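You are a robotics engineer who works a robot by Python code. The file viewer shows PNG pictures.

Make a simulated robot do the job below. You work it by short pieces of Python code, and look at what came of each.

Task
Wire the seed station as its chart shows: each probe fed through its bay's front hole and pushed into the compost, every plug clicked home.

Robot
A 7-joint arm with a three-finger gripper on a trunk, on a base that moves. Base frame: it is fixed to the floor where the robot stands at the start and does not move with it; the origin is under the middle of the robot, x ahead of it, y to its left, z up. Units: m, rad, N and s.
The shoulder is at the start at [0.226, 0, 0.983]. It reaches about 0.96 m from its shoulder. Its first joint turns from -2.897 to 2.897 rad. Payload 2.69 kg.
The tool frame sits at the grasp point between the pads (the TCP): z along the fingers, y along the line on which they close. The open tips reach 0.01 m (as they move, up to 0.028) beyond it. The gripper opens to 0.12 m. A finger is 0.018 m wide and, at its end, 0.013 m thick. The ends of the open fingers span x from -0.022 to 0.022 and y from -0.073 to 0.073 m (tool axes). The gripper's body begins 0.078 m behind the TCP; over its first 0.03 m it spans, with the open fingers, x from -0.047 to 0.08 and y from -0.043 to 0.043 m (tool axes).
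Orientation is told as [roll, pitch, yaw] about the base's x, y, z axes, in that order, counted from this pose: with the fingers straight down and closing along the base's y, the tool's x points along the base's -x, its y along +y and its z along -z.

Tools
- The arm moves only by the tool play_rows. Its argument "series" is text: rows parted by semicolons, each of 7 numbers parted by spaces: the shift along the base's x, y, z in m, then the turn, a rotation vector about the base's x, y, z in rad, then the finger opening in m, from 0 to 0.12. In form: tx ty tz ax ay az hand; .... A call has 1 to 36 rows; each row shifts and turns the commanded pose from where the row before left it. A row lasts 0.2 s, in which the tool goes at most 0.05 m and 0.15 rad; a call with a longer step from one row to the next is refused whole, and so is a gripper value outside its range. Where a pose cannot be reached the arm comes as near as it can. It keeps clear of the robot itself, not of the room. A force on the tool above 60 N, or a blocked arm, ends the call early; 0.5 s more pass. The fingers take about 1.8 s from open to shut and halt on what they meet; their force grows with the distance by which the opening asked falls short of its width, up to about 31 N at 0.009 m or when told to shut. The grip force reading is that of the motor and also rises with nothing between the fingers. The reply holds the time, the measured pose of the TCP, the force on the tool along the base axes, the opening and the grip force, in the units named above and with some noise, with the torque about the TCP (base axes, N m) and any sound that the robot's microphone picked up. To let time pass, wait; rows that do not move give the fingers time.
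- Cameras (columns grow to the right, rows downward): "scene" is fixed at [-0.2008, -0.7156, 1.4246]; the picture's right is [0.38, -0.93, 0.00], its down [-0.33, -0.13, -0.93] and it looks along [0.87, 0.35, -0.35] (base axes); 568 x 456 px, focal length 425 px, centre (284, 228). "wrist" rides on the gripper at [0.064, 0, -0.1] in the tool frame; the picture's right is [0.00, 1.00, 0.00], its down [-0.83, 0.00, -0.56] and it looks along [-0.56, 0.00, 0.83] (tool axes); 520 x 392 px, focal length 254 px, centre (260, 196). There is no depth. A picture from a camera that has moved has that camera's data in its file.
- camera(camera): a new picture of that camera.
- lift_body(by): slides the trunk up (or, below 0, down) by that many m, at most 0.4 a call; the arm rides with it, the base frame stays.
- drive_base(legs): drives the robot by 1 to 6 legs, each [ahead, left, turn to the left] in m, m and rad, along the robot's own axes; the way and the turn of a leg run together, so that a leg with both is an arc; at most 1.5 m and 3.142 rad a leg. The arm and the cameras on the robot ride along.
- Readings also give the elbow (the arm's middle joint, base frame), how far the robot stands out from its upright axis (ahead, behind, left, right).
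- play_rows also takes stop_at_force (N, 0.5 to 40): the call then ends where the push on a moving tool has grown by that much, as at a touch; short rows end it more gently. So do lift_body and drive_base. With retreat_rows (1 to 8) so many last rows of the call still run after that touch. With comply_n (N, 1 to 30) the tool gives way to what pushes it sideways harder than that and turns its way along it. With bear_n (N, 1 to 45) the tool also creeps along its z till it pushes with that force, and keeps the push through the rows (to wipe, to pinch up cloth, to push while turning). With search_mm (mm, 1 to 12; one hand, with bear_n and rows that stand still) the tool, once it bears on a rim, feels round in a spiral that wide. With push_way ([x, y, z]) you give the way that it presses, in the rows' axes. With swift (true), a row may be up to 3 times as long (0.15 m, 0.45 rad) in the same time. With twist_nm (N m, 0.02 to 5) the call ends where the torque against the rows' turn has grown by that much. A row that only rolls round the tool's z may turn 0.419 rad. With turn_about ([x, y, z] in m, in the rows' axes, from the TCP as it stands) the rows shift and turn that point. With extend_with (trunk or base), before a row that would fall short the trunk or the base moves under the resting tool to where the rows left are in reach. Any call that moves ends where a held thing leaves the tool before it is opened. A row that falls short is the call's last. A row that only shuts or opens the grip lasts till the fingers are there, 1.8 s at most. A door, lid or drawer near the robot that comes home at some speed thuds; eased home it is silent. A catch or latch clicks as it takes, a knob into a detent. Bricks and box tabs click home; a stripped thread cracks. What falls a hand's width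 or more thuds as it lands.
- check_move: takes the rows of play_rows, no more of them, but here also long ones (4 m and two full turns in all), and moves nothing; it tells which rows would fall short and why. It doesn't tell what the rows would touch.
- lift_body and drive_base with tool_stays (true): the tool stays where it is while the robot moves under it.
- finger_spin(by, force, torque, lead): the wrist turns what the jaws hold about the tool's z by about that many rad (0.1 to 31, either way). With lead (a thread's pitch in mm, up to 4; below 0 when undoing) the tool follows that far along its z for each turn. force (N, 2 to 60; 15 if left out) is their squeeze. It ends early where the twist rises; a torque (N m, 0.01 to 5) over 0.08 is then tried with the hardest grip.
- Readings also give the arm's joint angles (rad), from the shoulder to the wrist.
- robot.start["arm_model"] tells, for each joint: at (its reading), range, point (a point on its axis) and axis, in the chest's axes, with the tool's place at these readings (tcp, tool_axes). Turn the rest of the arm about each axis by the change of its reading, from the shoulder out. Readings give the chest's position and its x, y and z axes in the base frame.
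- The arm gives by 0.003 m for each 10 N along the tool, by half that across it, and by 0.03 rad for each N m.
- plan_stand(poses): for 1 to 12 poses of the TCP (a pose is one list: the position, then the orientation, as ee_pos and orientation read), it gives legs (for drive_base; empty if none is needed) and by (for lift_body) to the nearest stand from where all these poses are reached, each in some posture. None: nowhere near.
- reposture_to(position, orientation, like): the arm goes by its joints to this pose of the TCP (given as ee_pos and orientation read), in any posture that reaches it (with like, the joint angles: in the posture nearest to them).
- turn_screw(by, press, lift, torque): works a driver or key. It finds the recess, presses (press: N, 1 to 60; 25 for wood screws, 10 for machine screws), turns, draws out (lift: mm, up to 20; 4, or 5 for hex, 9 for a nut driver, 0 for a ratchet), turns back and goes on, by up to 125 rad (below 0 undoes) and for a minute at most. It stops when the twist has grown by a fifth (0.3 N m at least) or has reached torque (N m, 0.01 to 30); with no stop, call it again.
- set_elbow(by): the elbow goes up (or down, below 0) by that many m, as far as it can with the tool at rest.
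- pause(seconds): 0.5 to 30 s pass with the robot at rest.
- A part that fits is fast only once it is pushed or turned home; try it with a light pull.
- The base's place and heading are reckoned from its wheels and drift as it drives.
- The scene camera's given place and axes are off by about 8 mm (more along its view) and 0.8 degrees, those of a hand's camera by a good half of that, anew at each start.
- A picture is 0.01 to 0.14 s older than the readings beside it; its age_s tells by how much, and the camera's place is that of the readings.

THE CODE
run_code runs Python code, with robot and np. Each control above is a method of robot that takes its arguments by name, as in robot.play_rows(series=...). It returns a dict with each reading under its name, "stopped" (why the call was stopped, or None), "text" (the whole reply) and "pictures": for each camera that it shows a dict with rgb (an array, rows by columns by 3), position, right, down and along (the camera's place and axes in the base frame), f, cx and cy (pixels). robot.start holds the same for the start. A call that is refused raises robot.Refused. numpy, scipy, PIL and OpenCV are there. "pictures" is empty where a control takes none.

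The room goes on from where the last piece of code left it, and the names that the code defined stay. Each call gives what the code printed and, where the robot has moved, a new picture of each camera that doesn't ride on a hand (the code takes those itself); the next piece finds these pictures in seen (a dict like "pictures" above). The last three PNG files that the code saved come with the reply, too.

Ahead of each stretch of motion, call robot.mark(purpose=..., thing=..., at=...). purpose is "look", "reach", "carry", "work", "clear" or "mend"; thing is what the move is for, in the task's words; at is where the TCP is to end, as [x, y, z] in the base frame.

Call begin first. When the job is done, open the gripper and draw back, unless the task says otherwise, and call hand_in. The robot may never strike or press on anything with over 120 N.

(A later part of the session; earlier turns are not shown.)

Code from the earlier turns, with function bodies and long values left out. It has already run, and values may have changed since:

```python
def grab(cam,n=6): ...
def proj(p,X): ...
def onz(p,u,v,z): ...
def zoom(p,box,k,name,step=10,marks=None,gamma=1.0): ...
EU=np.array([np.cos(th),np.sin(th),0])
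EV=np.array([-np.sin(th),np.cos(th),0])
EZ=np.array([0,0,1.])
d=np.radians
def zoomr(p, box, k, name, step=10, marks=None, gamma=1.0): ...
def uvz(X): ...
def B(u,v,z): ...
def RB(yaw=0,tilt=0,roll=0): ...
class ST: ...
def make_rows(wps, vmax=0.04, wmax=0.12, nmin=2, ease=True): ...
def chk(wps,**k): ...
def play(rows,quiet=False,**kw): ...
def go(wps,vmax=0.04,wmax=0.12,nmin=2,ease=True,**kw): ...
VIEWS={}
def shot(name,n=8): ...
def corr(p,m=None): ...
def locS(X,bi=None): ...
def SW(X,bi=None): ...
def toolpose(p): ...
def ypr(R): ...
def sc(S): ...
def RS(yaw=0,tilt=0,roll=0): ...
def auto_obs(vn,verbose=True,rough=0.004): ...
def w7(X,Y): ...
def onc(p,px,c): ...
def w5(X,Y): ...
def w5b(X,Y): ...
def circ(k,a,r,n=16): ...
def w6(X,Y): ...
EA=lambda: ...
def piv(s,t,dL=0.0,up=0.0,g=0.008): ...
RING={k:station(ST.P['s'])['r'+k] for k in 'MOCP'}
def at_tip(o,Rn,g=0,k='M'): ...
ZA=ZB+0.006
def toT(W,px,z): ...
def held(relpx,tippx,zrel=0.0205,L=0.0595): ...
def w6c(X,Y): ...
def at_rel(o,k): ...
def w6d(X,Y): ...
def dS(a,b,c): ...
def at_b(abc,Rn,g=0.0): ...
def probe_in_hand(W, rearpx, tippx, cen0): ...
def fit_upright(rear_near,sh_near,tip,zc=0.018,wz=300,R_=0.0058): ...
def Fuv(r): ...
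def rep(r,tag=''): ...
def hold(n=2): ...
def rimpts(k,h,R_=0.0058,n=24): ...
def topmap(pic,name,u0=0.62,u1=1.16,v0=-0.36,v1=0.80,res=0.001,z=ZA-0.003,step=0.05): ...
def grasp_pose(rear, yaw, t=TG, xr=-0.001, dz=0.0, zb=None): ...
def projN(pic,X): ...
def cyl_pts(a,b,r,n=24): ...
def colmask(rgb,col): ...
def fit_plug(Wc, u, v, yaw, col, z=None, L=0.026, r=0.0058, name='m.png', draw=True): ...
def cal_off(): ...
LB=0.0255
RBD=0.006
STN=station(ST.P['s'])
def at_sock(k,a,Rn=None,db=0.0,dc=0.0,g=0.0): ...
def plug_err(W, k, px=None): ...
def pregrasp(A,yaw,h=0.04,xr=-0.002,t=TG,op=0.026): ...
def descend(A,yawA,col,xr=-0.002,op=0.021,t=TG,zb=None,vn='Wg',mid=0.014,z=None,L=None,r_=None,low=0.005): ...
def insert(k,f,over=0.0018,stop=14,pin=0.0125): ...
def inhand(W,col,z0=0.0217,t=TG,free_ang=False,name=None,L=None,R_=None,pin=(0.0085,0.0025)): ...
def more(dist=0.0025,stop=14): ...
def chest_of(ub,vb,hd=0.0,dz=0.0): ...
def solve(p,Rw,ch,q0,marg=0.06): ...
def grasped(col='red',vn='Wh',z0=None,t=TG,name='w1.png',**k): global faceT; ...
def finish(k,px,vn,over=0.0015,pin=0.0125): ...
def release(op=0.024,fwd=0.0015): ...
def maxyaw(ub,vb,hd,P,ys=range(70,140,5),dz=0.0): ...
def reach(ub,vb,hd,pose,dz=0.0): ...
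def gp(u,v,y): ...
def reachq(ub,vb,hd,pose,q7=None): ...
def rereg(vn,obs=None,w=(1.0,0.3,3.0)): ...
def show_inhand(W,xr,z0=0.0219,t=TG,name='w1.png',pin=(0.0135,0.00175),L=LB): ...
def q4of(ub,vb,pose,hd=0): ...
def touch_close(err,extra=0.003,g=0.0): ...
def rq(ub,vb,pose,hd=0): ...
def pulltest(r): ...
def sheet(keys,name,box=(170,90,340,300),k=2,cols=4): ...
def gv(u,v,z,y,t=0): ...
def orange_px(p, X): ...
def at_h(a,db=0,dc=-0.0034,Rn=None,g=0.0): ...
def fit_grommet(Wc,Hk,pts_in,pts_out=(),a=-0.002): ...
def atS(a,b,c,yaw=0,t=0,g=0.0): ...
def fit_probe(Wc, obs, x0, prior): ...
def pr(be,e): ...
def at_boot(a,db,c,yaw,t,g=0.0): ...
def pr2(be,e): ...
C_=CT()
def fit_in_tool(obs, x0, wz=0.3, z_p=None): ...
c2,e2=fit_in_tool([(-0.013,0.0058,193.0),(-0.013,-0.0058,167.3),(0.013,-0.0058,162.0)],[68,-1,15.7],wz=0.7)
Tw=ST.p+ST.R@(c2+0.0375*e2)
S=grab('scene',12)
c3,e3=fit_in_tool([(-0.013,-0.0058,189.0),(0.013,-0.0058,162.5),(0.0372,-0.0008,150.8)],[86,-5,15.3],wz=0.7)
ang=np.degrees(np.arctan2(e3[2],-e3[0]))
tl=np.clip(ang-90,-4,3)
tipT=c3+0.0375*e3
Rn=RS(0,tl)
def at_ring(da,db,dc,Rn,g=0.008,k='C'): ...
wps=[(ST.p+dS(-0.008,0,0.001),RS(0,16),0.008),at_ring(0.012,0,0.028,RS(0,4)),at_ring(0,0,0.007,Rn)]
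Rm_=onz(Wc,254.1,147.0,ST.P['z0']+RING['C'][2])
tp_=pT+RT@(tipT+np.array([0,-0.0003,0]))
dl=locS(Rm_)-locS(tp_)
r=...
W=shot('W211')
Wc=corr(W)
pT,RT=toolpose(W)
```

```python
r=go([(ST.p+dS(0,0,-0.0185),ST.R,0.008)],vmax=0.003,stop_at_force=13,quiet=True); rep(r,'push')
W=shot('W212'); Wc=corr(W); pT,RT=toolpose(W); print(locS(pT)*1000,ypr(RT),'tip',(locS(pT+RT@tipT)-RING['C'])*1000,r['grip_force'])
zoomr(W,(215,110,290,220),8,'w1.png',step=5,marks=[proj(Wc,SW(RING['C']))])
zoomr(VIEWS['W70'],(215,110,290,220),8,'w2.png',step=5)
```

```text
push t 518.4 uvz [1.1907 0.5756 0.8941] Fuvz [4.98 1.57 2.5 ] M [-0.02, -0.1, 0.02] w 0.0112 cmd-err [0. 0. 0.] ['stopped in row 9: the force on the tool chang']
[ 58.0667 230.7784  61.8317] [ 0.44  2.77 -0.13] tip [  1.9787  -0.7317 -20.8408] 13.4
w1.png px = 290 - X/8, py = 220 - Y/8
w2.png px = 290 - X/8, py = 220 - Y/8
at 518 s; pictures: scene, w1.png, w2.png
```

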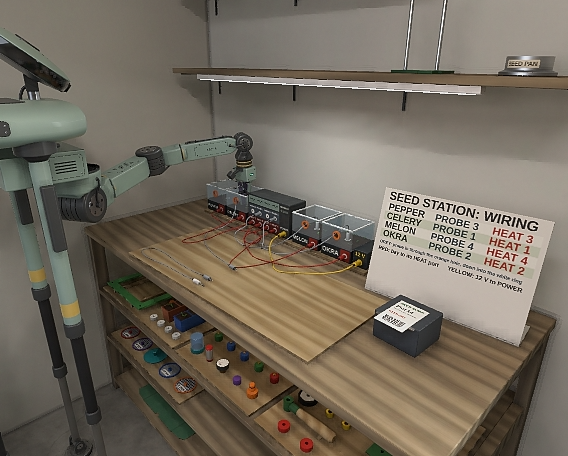

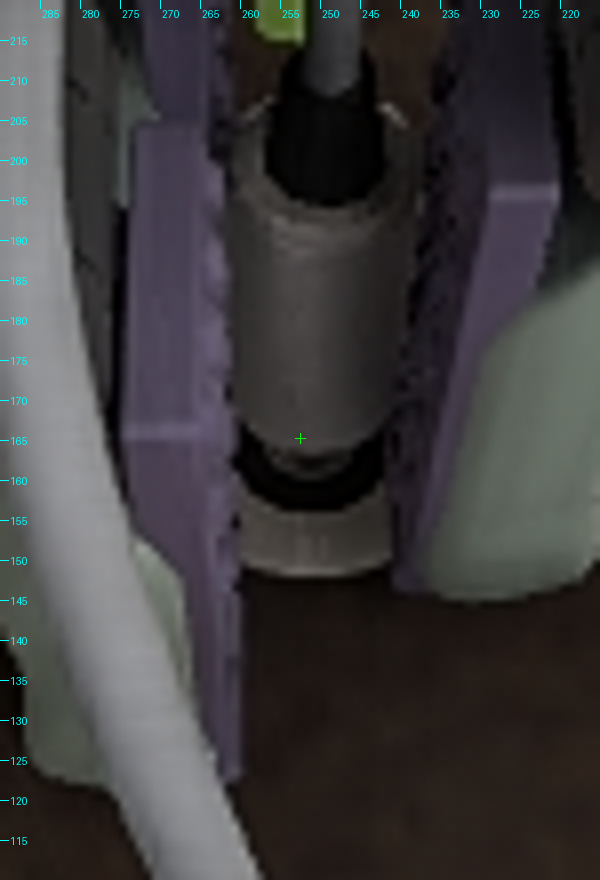

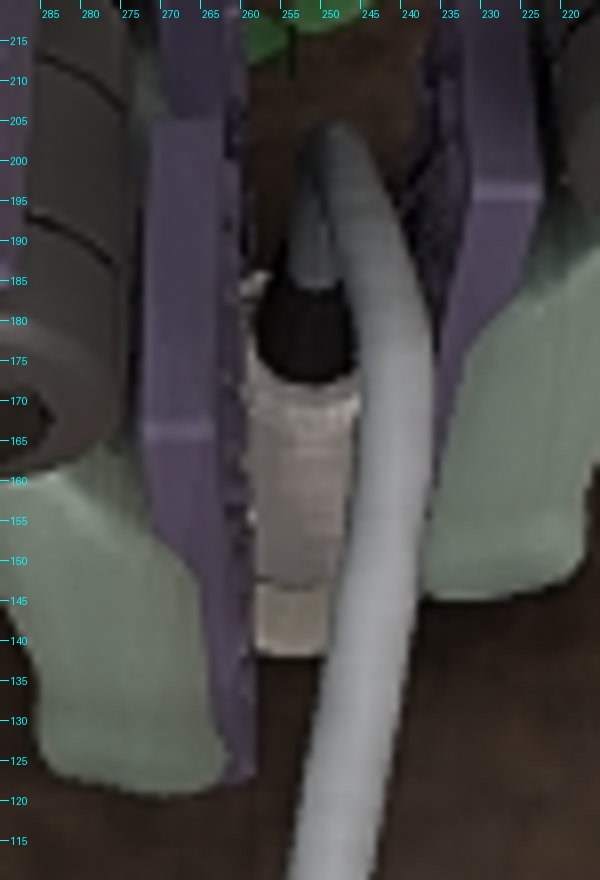

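```python
r=go([(ST.p+dS(0.0011,0.0003,-0.0015),ST.R,0.008),(ST.p+dS(0.0012,0.0003,-0.0075),ST.R,0.008)],vmax=0.002,stop_at_force=17,quiet=True); rep(r,'push')
W=shot('W213'); Wc=corr(W); pT,RT=toolpose(W); print(locS(pT)*1000,ypr(RT),'tip',(locS(pT+RT@tipT)-RING['C'])*1000,r['grip_force'])
zoomr(W,(215,110,290,220),8,'w1.png',step=5,marks=[proj(Wc,SW(RING['C']))])
```

```text
push t 520.0 uvz [1.1917 0.5768 0.8911] Fuvz [ 4.64 -0.96  8.6 ] M [0.01, -0.02, -0.01] w 0.0112 cmd-err [-0.3  0.8  4.5] []
[ 58.8261 231.4665  58.5936] [ 0.29  3.15 -0.22] tip [  3.0872  -0.1498 -24.014 ] 13.5
w1.png px = 290 - X/8, py = 220 - Y/8
at 520 s; pictures: scene, w1.png
```

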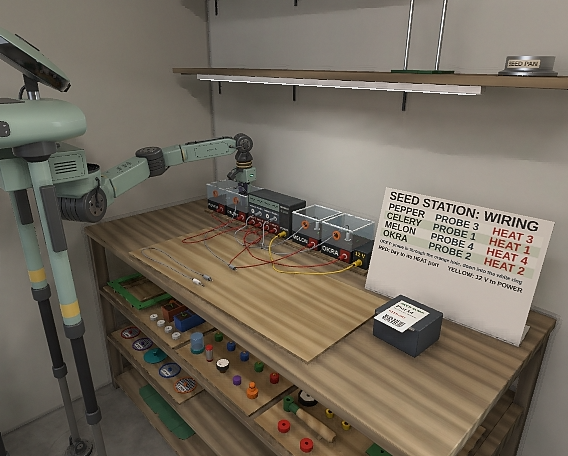

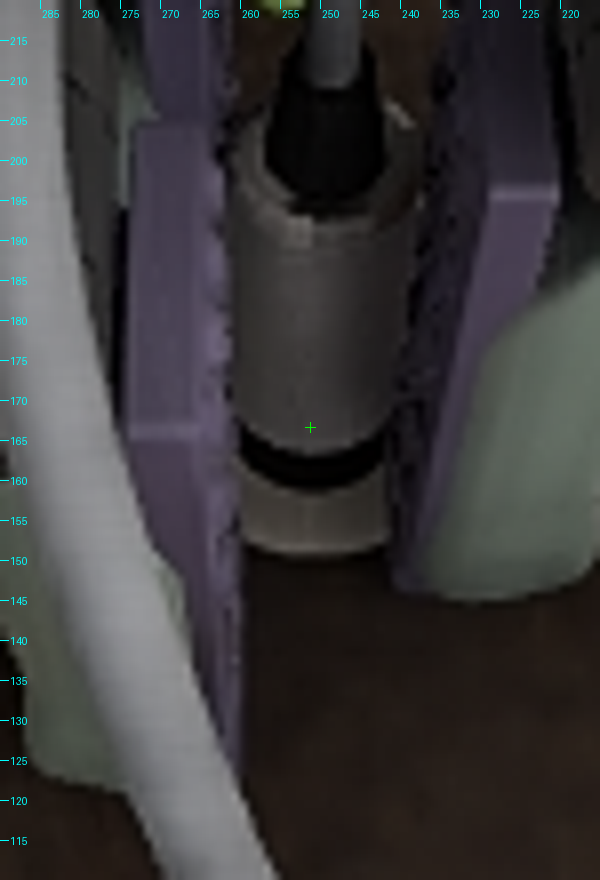

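```python
robot.mark(purpose='work',thing='probe, pressed home in the compost',at=[float(x) for x in SW(RING['C']+np.array([0,0,0.033]))])
r=go([(ST.p+dS(0,0,0.0035),ST.R,0.019)],nmin=3,quiet=True); rep(r,'open')
tg=SW([0.0662,0.2314,0.0675])
r=go([(tg,RS(0,0),0.019)],vmax=0.004,quiet=True); rep(r,'up')
W=shot('W214'); Wc=corr(W); pT,RT=toolpose(W); print(locS(pT)*1000,ypr(RT))
zoomr(W,(215,110,290,220),8,'w1.png',step=5,marks=[proj(Wc,SW(RING['C']))])
zoomr(VIEWS['W64'],(215,110,290,220),8,'w2.png',step=5)
```

```text
open t 520.9 uvz [1.191  0.5761 0.89  ] Fuvz [ 0.34 -1.05  1.6 ] M [0.01, 0.03, 0.01] w 0.0189 cmd-err [-0.9  0.1 -0.1] []
up t 522.4 uvz [1.1975 0.5765 0.899 ] Fuvz [-0.09  0.72 -0.4 ] M [0.02, 0.03, 0.0] w 0.0189 cmd-err [-2.   0.9 -0.8] []
[ 65.8947 231.0471  66.3202] [ 0.73 -0.27  0.07]
w1.png px = 290 - X/8, py = 220 - Y/8
w2.png px = 290 - X/8, py = 220 - Y/8
at 522 s; pictures: scene, w1.png, w2.png
```

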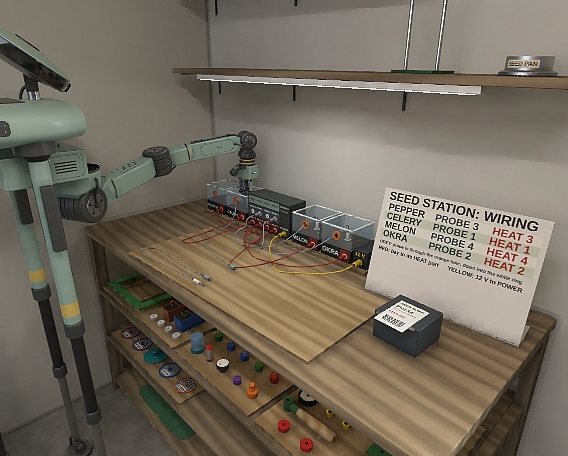

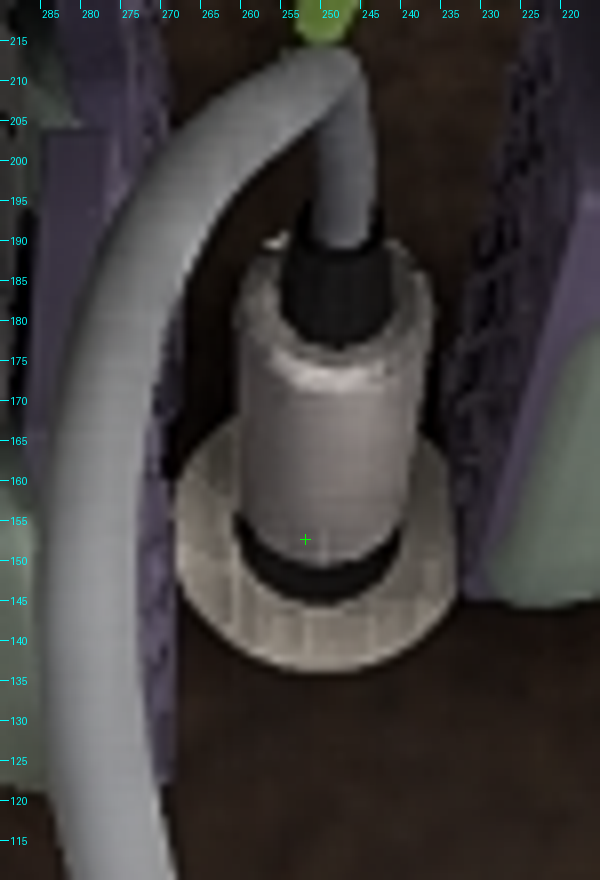

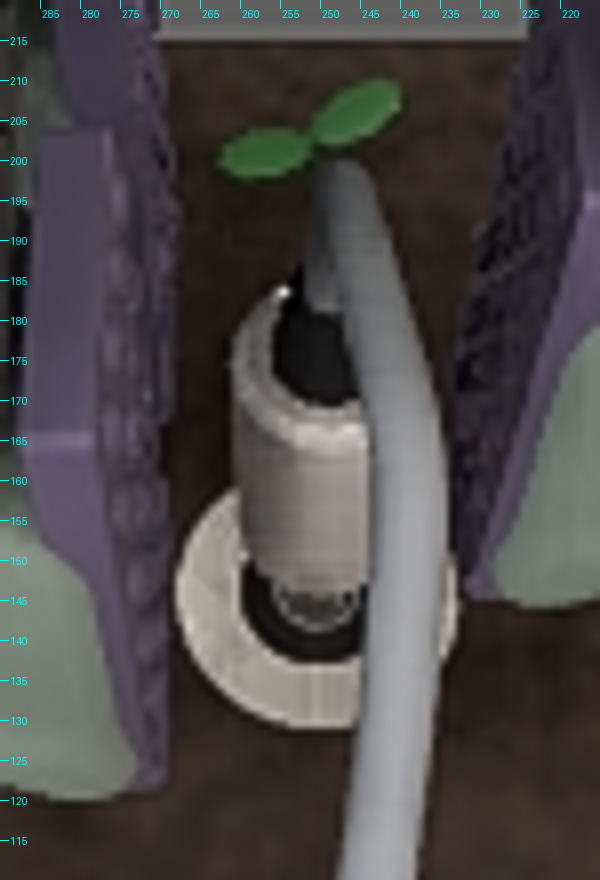

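```python
r=play([list(dS(0,-0.0008,0))+[0,0,0,0.014],[0,0,0,0,0,0,0.0]],quiet=True); rep(r,'close')
r=go([(ST.p+dS(0,0,-0.008),ST.R,0.0)],vmax=0.002,stop_at_force=16,quiet=True); rep(r,'push')
W=shot('W215'); Wc=corr(W); pT,RT=toolpose(W); print(locS(pT)*1000,ypr(RT))
zoomr(W,(215,110,290,220),8,'w1.png',step=5,marks=[proj(Wc,SW(RING['C']))])
zoomr(VIEWS['W65'],(215,110,290,220),8,'w2.png',step=5)
```

```text
close t 524.0 uvz [1.1975 0.5746 0.8982] Fuvz [-0.08  0.18  0.7 ] M [-0.05, 0.02, -0.03] w 0.0097 cmd-err [-2.  -0.2 -1.6] []
push t 525.6 uvz [1.1979 0.5746 0.8944] Fuvz [-0.19 -0.84  3.6 ] M [-0.05, 0.0, -0.01] w 0.0097 cmd-err [-1.6 -0.2  2.6] []
[ 64.4968 230.7114  61.2197] [ 0.7  -0.18  0.15]
w1.png px = 290 - X/8, py = 220 - Y/8
w2.png px = 290 - X/8, py = 220 - Y/8
at 526 s; pictures: scene, w1.png, w2.png
```

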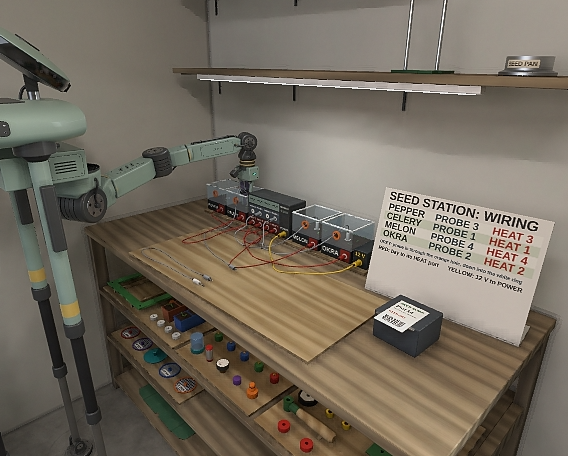

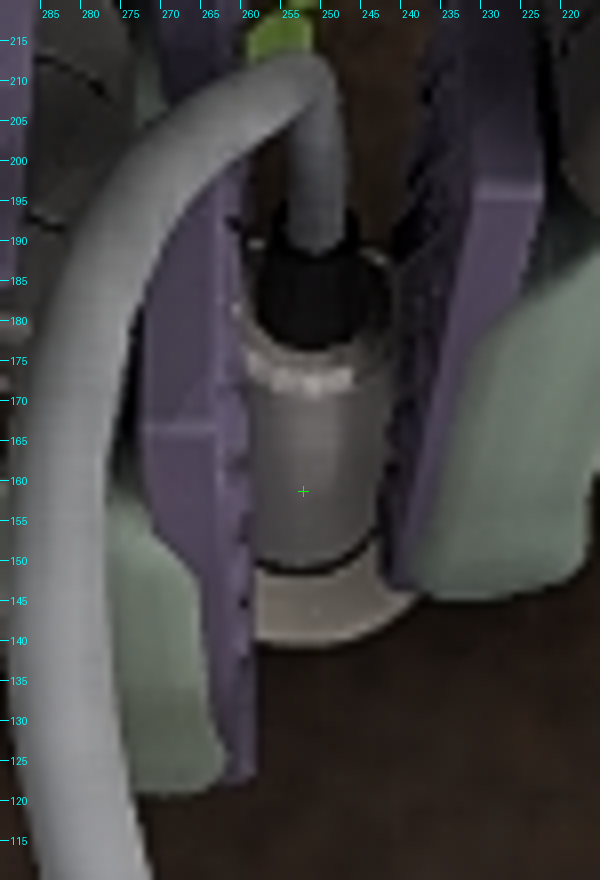

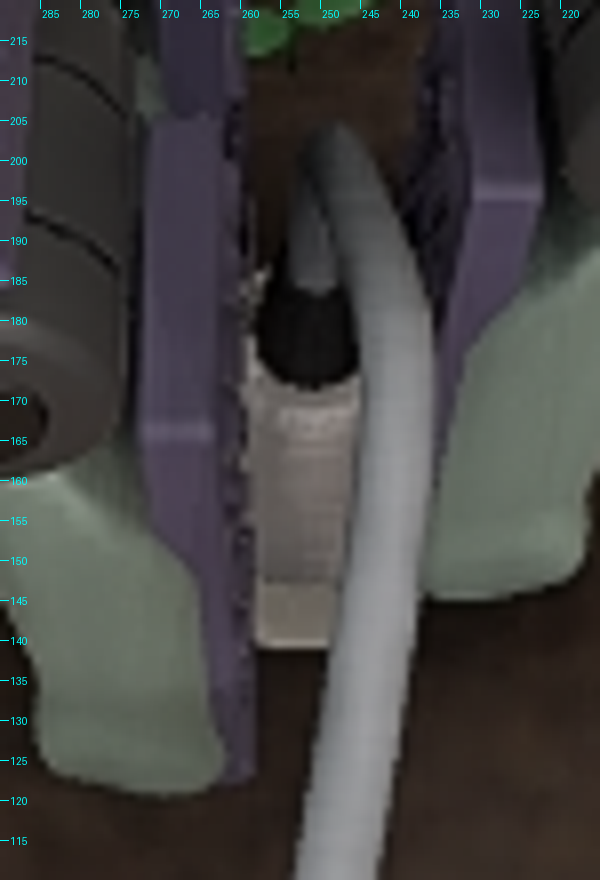

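```python
r=go([(ST.p+dS(0,0,-0.005),ST.R,0.0)],vmax=0.002,stop_at_force=14,quiet=True); rep(r,'push')
W=shot('W216'); Wc=corr(W); pT,RT=toolpose(W); print(locS(pT)*1000,ypr(RT))
zoomr(W,(215,110,290,220),8,'w1.png',step=5,marks=[proj(Wc,SW(RING['C']))])
```

```text
push t 526.5 uvz [1.198  0.5755 0.8915] Fuvz [ 0.53  0.55 10.7 ] M [0.02, 0.02, 0.0] w 0.0097 cmd-err [-1.6  0.7  4.7] ['heard: snap']
[ 65.246  229.9334  59.6663] [0.7  0.04 0.05]
w1.png px = 290 - X/8, py = 220 - Y/8
at 527 s; pictures: scene, w1.png
```

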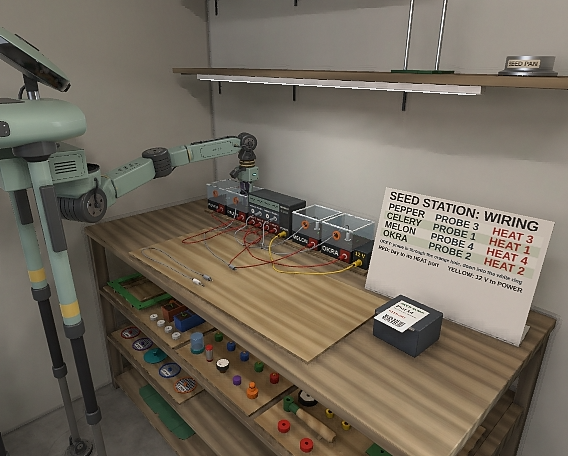

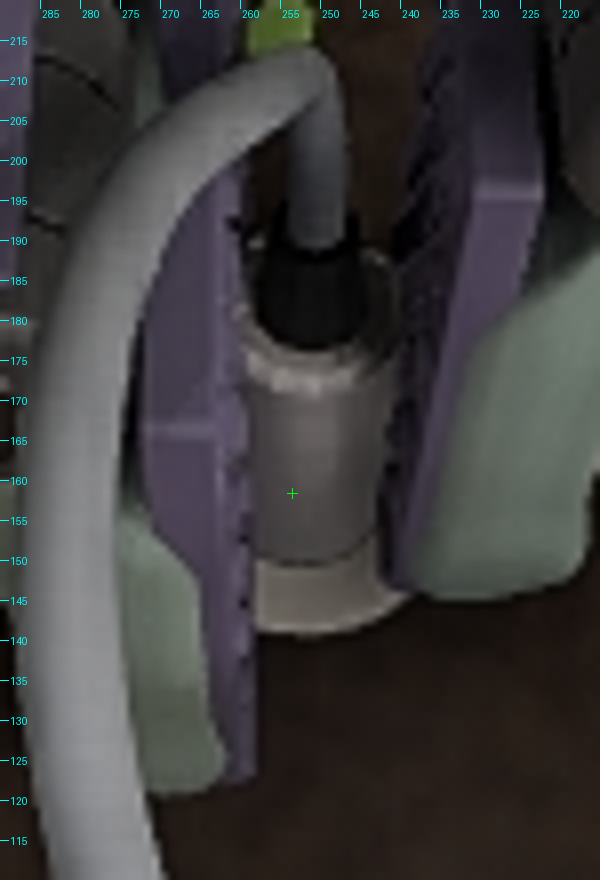

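```python
robot.mark(purpose='clear',thing='CELERY probe',at=[float(x) for x in SW([0.045,0.2314,0.15])])
r=go([(ST.p+dS(0,0,0.002),ST.R,0.016),(ST.p+dS(0.002,0,0.005),ST.R,0.034)],nmin=4,quiet=True); rep(r,'open')
wps=[atS(0.071,0.2320,0.090,0,2,0.034),atS(0.066,0.2314,0.130,0,4,0.030),atS(0.035,0.228,0.152,-2,3,0.026)]
print(chk(wps)['text'])
r=go(wps,vmax=0.018,quiet=True); rep(r,'out')
W=shot('W217'); Wc=corr(W)
zoomr(W,(170,20,330,180),6,'w1.png',step=10)
S=grab('scene',12); zoom(S,(205,175,265,225),16,'s.png',step=5)
topmap(sc(S),'t.png',u0=0.66,u1=1.18,v0=0.0,v1=0.85,res=0.0009)
```

```text
open t 527.6 uvz [1.2004 0.5764 0.8905] Fuvz [0.74 1.07 0.  ] M [0.04, -0.04, 0.01] w 0.0342 cmd-err [-1.1  1.5 -1.3] []
every row is in reach
every row is in reach
out t 530.0 uvz [1.1677 0.5721 0.9851] Fuvz [-0.05 -0.13 -0.2 ] M [0.01, -0.01, -0.03] w 0.0263 cmd-err [-0.7  0.1  0.8] []
w1.png px = 330 - X/6, py = 180 - Y/6
t.png u = 1.180 - Y*0.0009, v = 0.850 - X*0.0009
at 530 s; pictures: scene, w1.png, s.png, t.png
```

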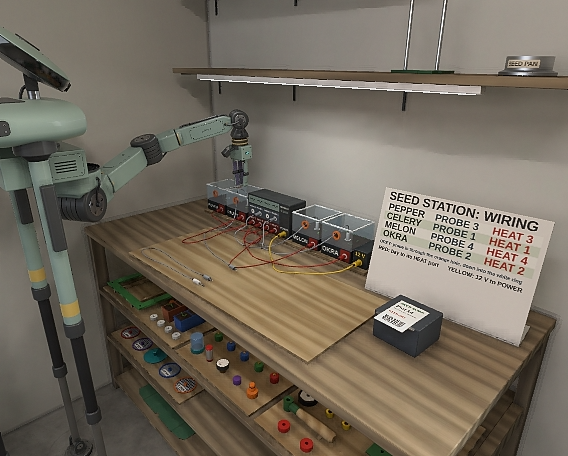

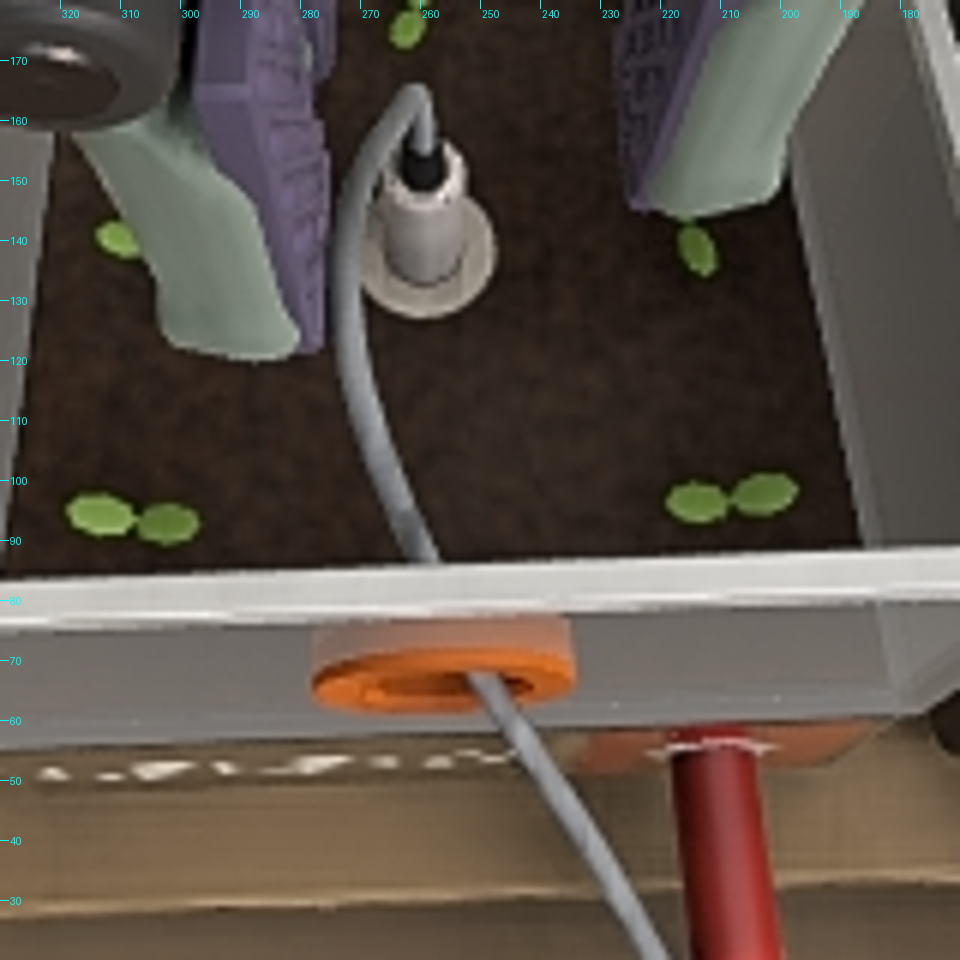

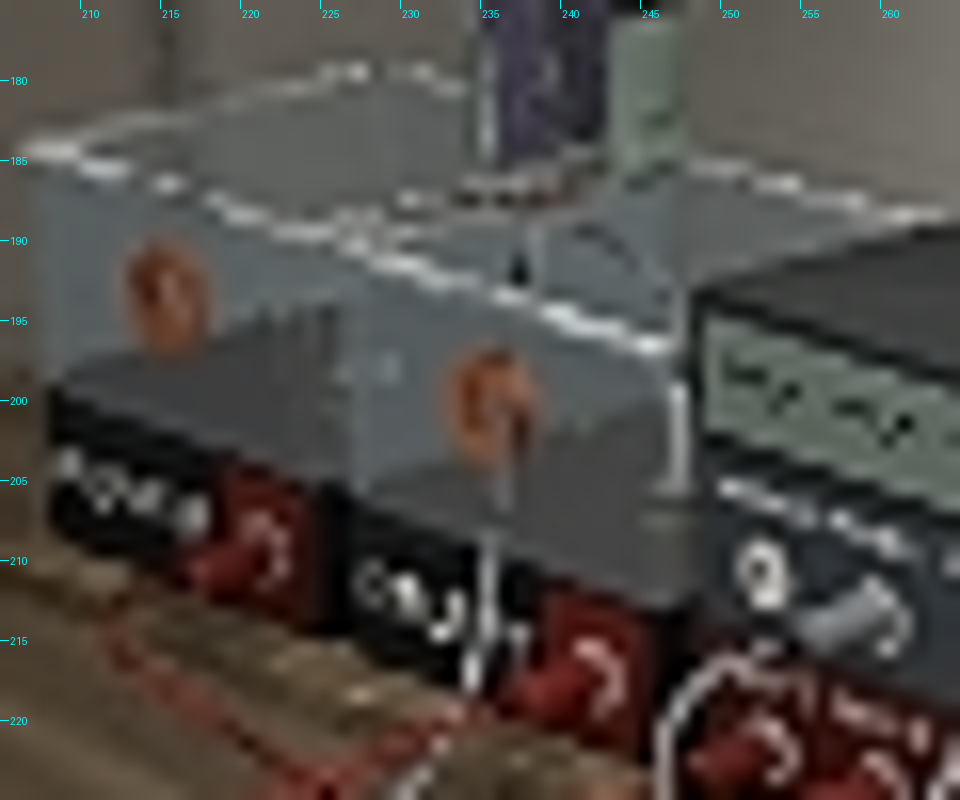

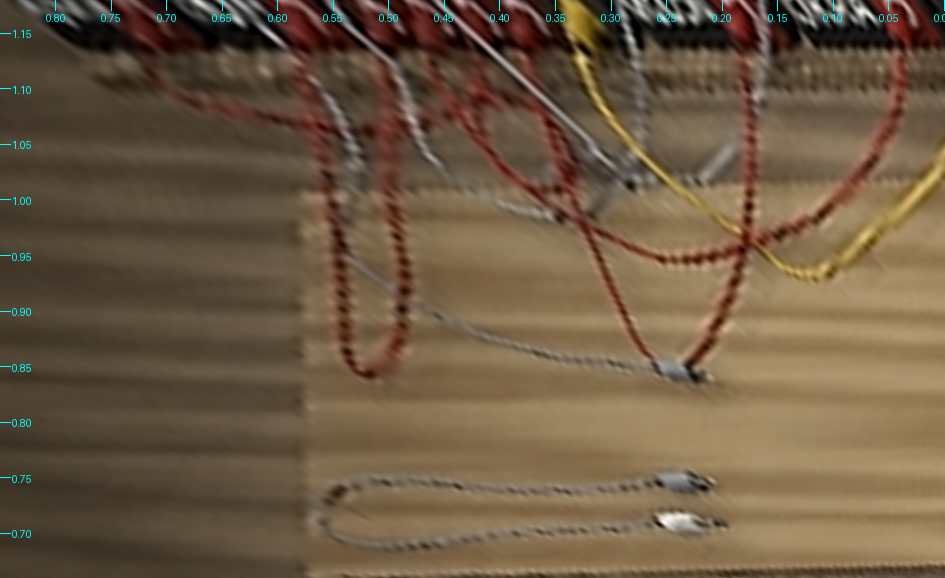

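```python
zoom(S,(170,215,250,280),12,'s.png',step=5)
A=B(0.847,0.255,ZA); pg,pre=pregrasp(A,-100,h=0.04,op=0.02,t=1.5)
robot.mark(purpose='reach',thing='grey plug of the CELERY probe',at=[float(x) for x in pg])
w0=[(B(1.08,0.55,0.975),RB(-12,3),0.024),(B(0.95,0.47,0.94),RB(-50,2),0.022)]
w1=[(pre[0]+0.025*EZ+0.05*EV+0.015*EU,RB(-90,1.5),0.02),pre]
print(chk(w0+w1)['text'])
rows=make_rows(w0+w1)
# one flowing move; the wrist picture is taken at its end
r=play(rows,quiet=True); rep(r,'pre'); print(r['joint angles'])
W=shot('W218'); Wc=corr(W)
zoomr(W,(205,100,335,240),6,'w1.png',step=10)
zoomr(W,(0,0,520,392),2,'w2.png',step=50)
```

```text
every row is in reach
every row is in reach
pre t 534.2 uvz [0.8477 0.264  0.8756] Fuvz [-0.12 -0.49 -1.1 ] M [0.02, -0.03, 0.01] w 0.0208 cmd-err [-0.7  0.6 -0.5] []
[-0.354, 1.681, 1.414, 2.065, -1.742, -1.639, 0.023]
w1.png px = 335 - X/6, py = 240 - Y/6
w2.png px = 520 - X/2, py = 392 - Y/2
at 534 s; pictures: scene, s.png, w1.png, w2.png
```

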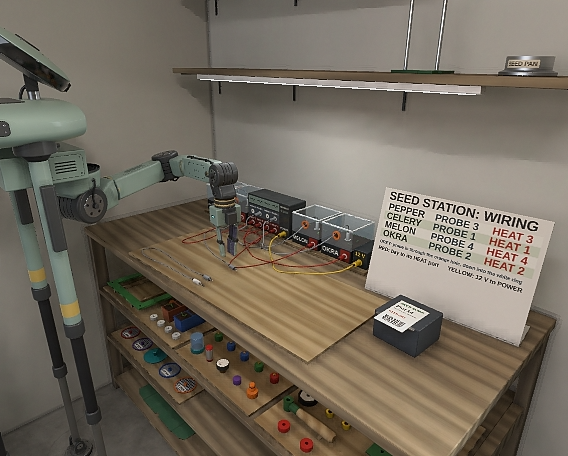

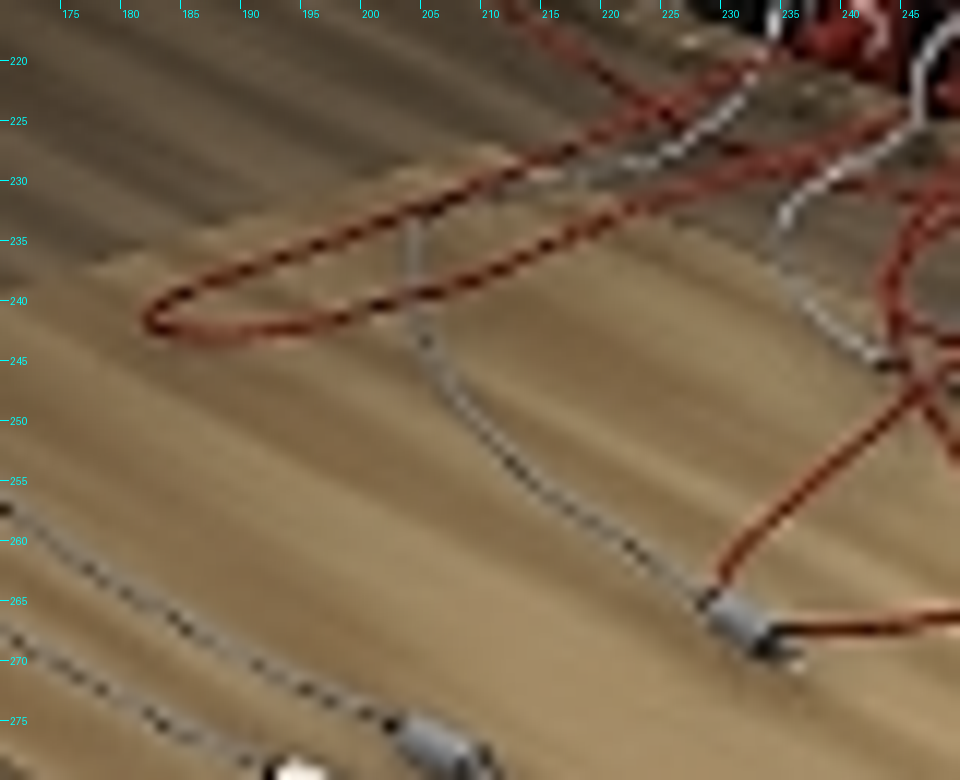

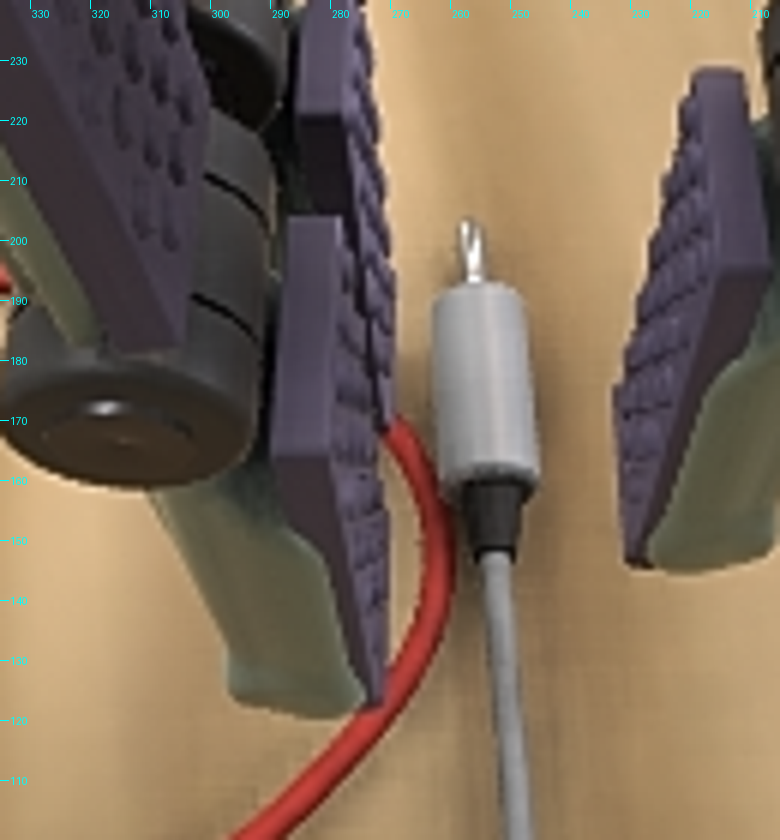

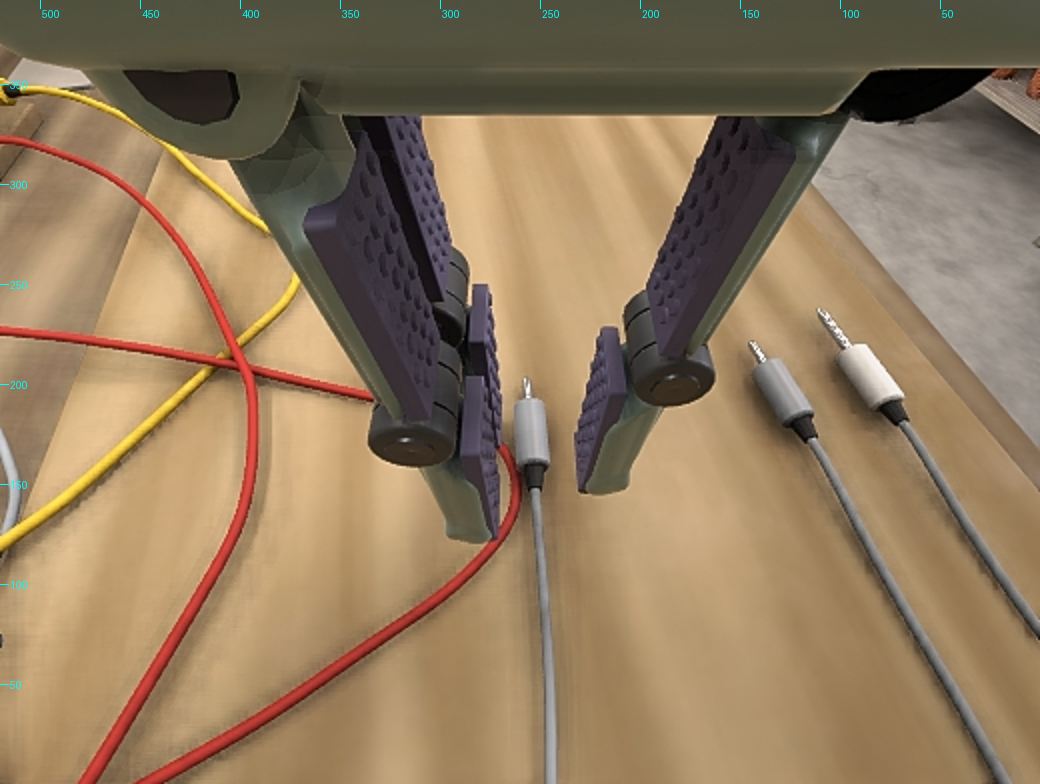

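```python
A,y=fit_plug(Wc,0.846,0.250,-97,'grey',L=LB,r=RBD)
e=np.cos(d(y))*EU+np.sin(d(y))*EV; n=np.cross(EZ,e)
pg,Rn,z0=grasp_pose(A,y,t=1.5,xr=-0.002)
p1=pg.copy(); p1[2]=0.8428
wps=[(p1+0.012*EZ,Rn,0.019),(p1-0.001*n,Rn,0.019)]
r=go(wps,vmax=0.012,stop_at_force=3,quiet=True); rep(r,'down')
p2=ST.p-0.0205*n
r=go([(p2,Rn,0.019)],vmax=0.005,stop_at_force=4,quiet=True); rep(r,'side')
W=shot('W219'); Wc=corr(W)
zoomr(W,(205,100,335,240),6,'w1.png',step=10)
g_=A-0.017*n
A2,y2=fit_plug(Wc,g_@EU,g_@EV,y,'grey',L=LB,r=RBD)
pT,RT=toolpose(W); print('rear in tool',RT.T@(A2-pT),ypr(RT))
```

```text
rear u 0.8460 v 0.2483 yaw -96.7 fill 0.73
down t 536.3 uvz [0.8438 0.252  0.8417] Fuvz [ 0.74  0.31 -0.7 ] M [-0.04, 0.05, -0.02] w 0.0188 cmd-err [-1.5  1.1 -1.1] []
side t 538.2 uvz [0.8238 0.2542 0.8423] Fuvz [ 1.07  0.56 -0.3 ] M [-0.03, 0.02, 0.01] w 0.0188 cmd-err [-1.1  0.9 -0.5] []
w1.png px = 335 - X/6, py = 240 - Y/6
rear u 0.8273 v 0.2502 yaw -106.5 fill 0.64
rear in tool [-0.0021  0.0041  0.0249] [-96.54   0.99   0.03]
at 538 s; pictures: scene, w1.png, m.png
```

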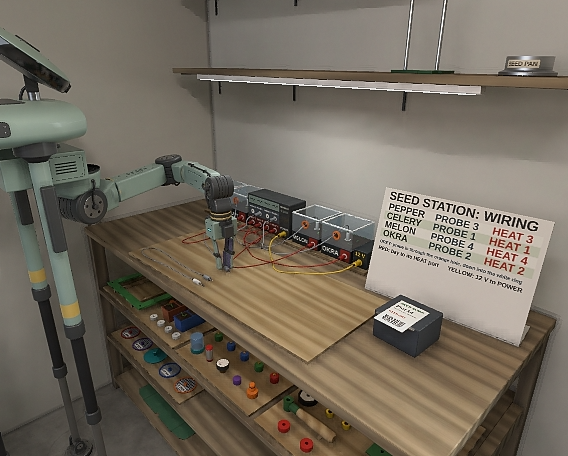

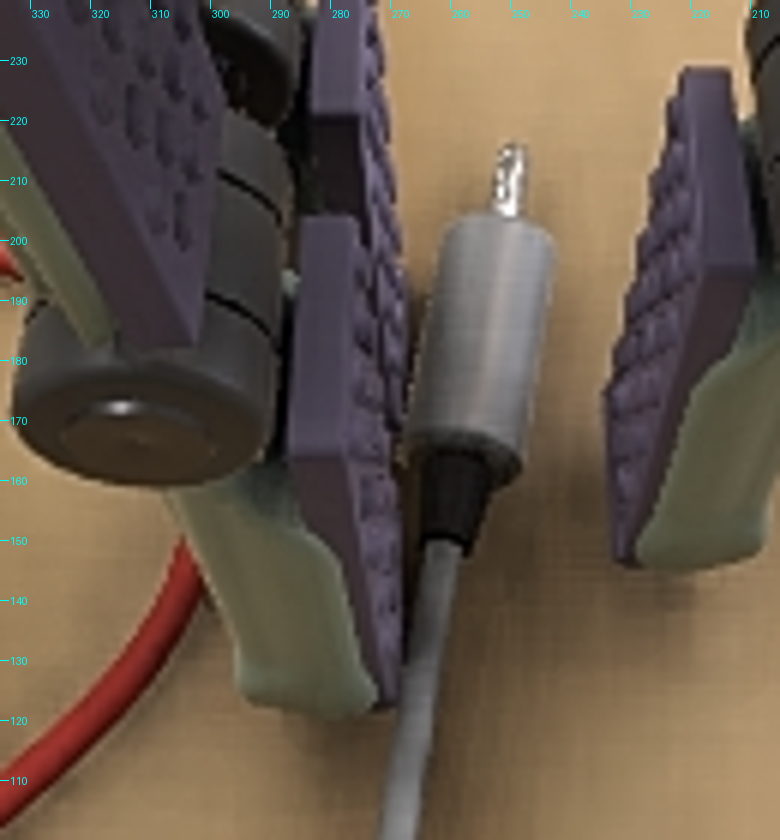

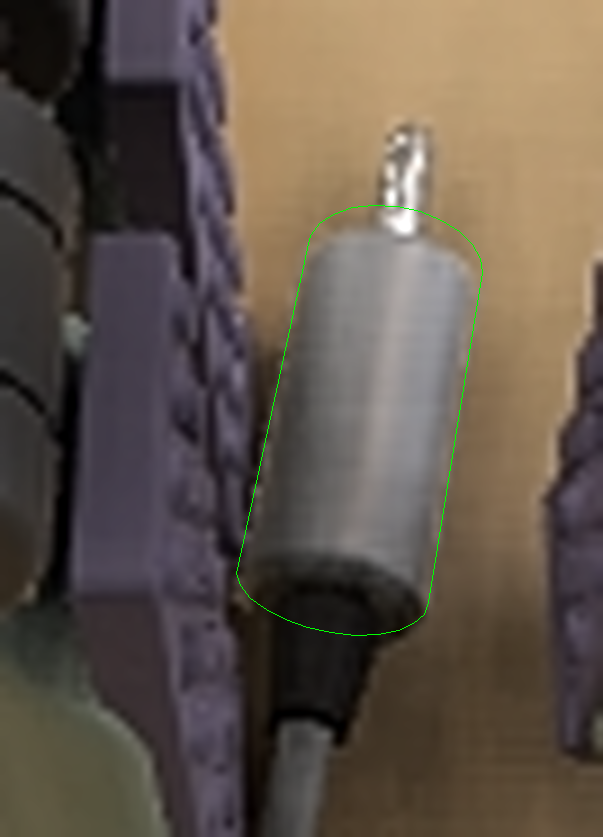

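```python
Rn=RB(-104,1.5); e=np.cos(d(-104))*EU+np.sin(d(-104))*EV; n=np.cross(EZ,e)
A3=A2-0.0021*e
pg,_,_=grasp_pose(A3,-104,t=1.5,xr=-0.002); pg=pg-0.0022*n
err=pg-pT; print(uvz(err)*1000)
r=go([(ST.p+np.array([err[0],err[1],-0.001]),Rn,0.019)],nmin=3,quiet=True)
r=touch_close(np.array([0,0,err[2]+0.001]))
W=shot('W220'); print(show_inhand(W,-0.002,z0=0.0198,t=1.5)); zoomr(W,(205,100,335,240),6,'w2.png',step=10)
```

```text
[ 2.7831  2.0656 -5.2527]
touch t 540.8 uvz [0.8248 0.2566 0.8375] Fuvz [ 0.67 -0.04  0.6 ] M [0.0, -0.03, -0.03] w 0.0188 cmd-err [0. 0. 0.] ['stopped in row 3: the force on the tool chang']
close t 542.2 uvz [0.8262 0.2558 0.8365] Fuvz [ 1.21 -0.4   3.99] M [-0.02, -0.05, -0.04] w 0.0113 cmd-err [ 1.4 -0.8  0.5] []
[-0.0275  0.      0.0205]
w2.png px = 335 - X/6, py = 240 - Y/6
at 542 s; pictures: scene, w1.png, w2.png
```

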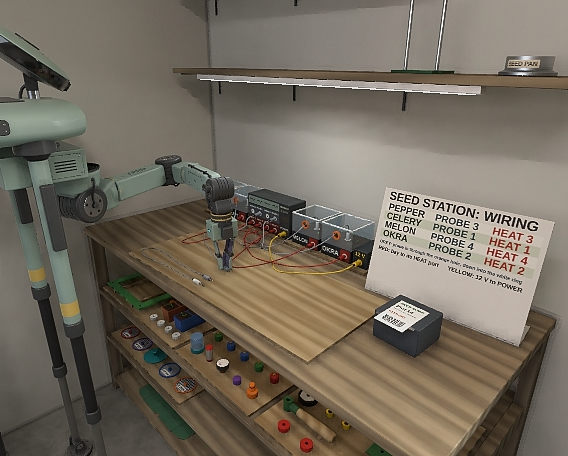

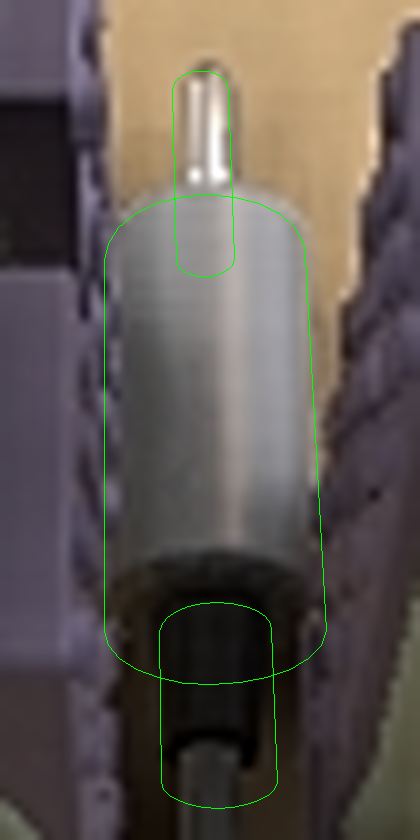

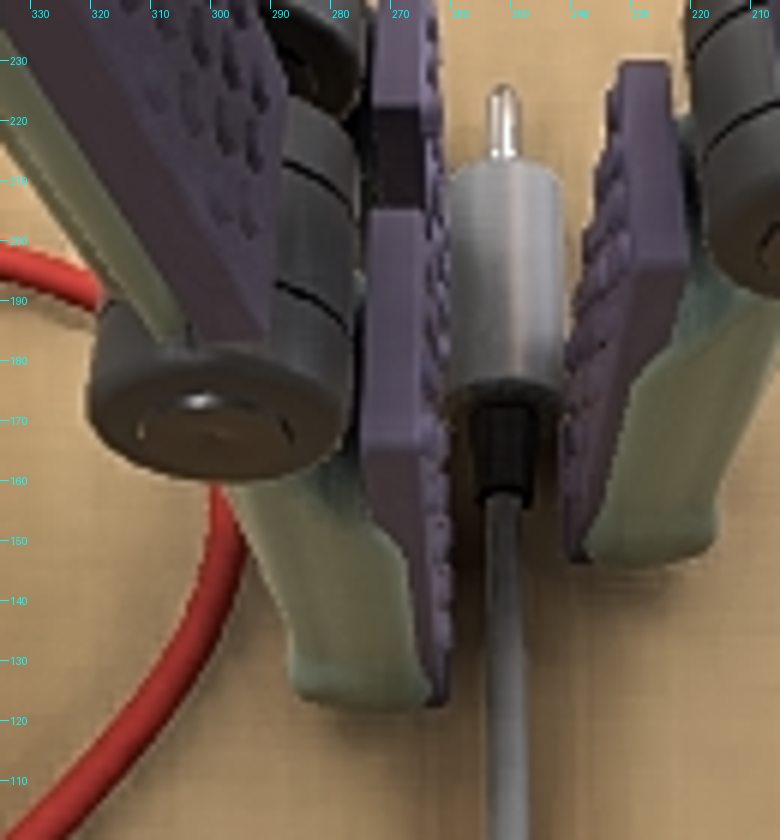

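```python
faceT=np.array([-0.0283,-0.0004,0.0205]); Rg=RS(0,1.5)
end=at_sock('p1',-0.0195,Rn=Rg,db=-0.001)
wps=[(ST.p+0.025*EZ+0.006*EV,RB(-103,1.5),0.0),(B(0.87,0.30,0.91),RB(-80,1.5),0.0),(B(0.975,0.41,0.93),RB(-30,1.5),0.0),(end[0]-0.032*EU+0.004*EZ-0.004*EV,RS(-3,1.5),0.0),end]
t=chk(wps)['text']
if 'every row' in t:
    robot.mark(purpose='carry',thing='grey plug of the CELERY probe to PROBE 1',at=[float(x) for x in end[0]])
    r=go(wps,vmax=0.028,quiet=True); rep(r,'carry')
    W=shot('W221'); Wc=corr(W)
    zoomr(W,(232,200,272,245),16,'w1.png',step=5,marks=[proj(Wc,SW(STN['p1']))])
    zoomr(W,(0,0,520,392),2,'w2.png',step=50)
    auto_obs('W221')
    plug_err(W,'p1')
    show_inhand(W,-0.0028,z0=0.0198,t=1.5,name='w3.png')
```

```text
every row is in reach
carry t 546.5 uvz [1.0872 0.468  0.8978] Fuvz [-0.3  0.2 -0.5] M [0.03, 0.0, -0.01] w 0.0113 cmd-err [ 1.5 -0.9 -0.2] []
w1.png px = 272 - X/16, py = 245 - Y/16
w2.png px = 520 - X/2, py = 392 - Y/2
  rej h2 0.01 0.77 0.0091
W221 [('p3', [-3.4, -1.4])]
face rel socket abc mm [-18.3  -3.4  -0.4] ypr [0.57 1.96 0.04]
at 546 s; pictures: scene, w1.png, w2.png, w3.png
```

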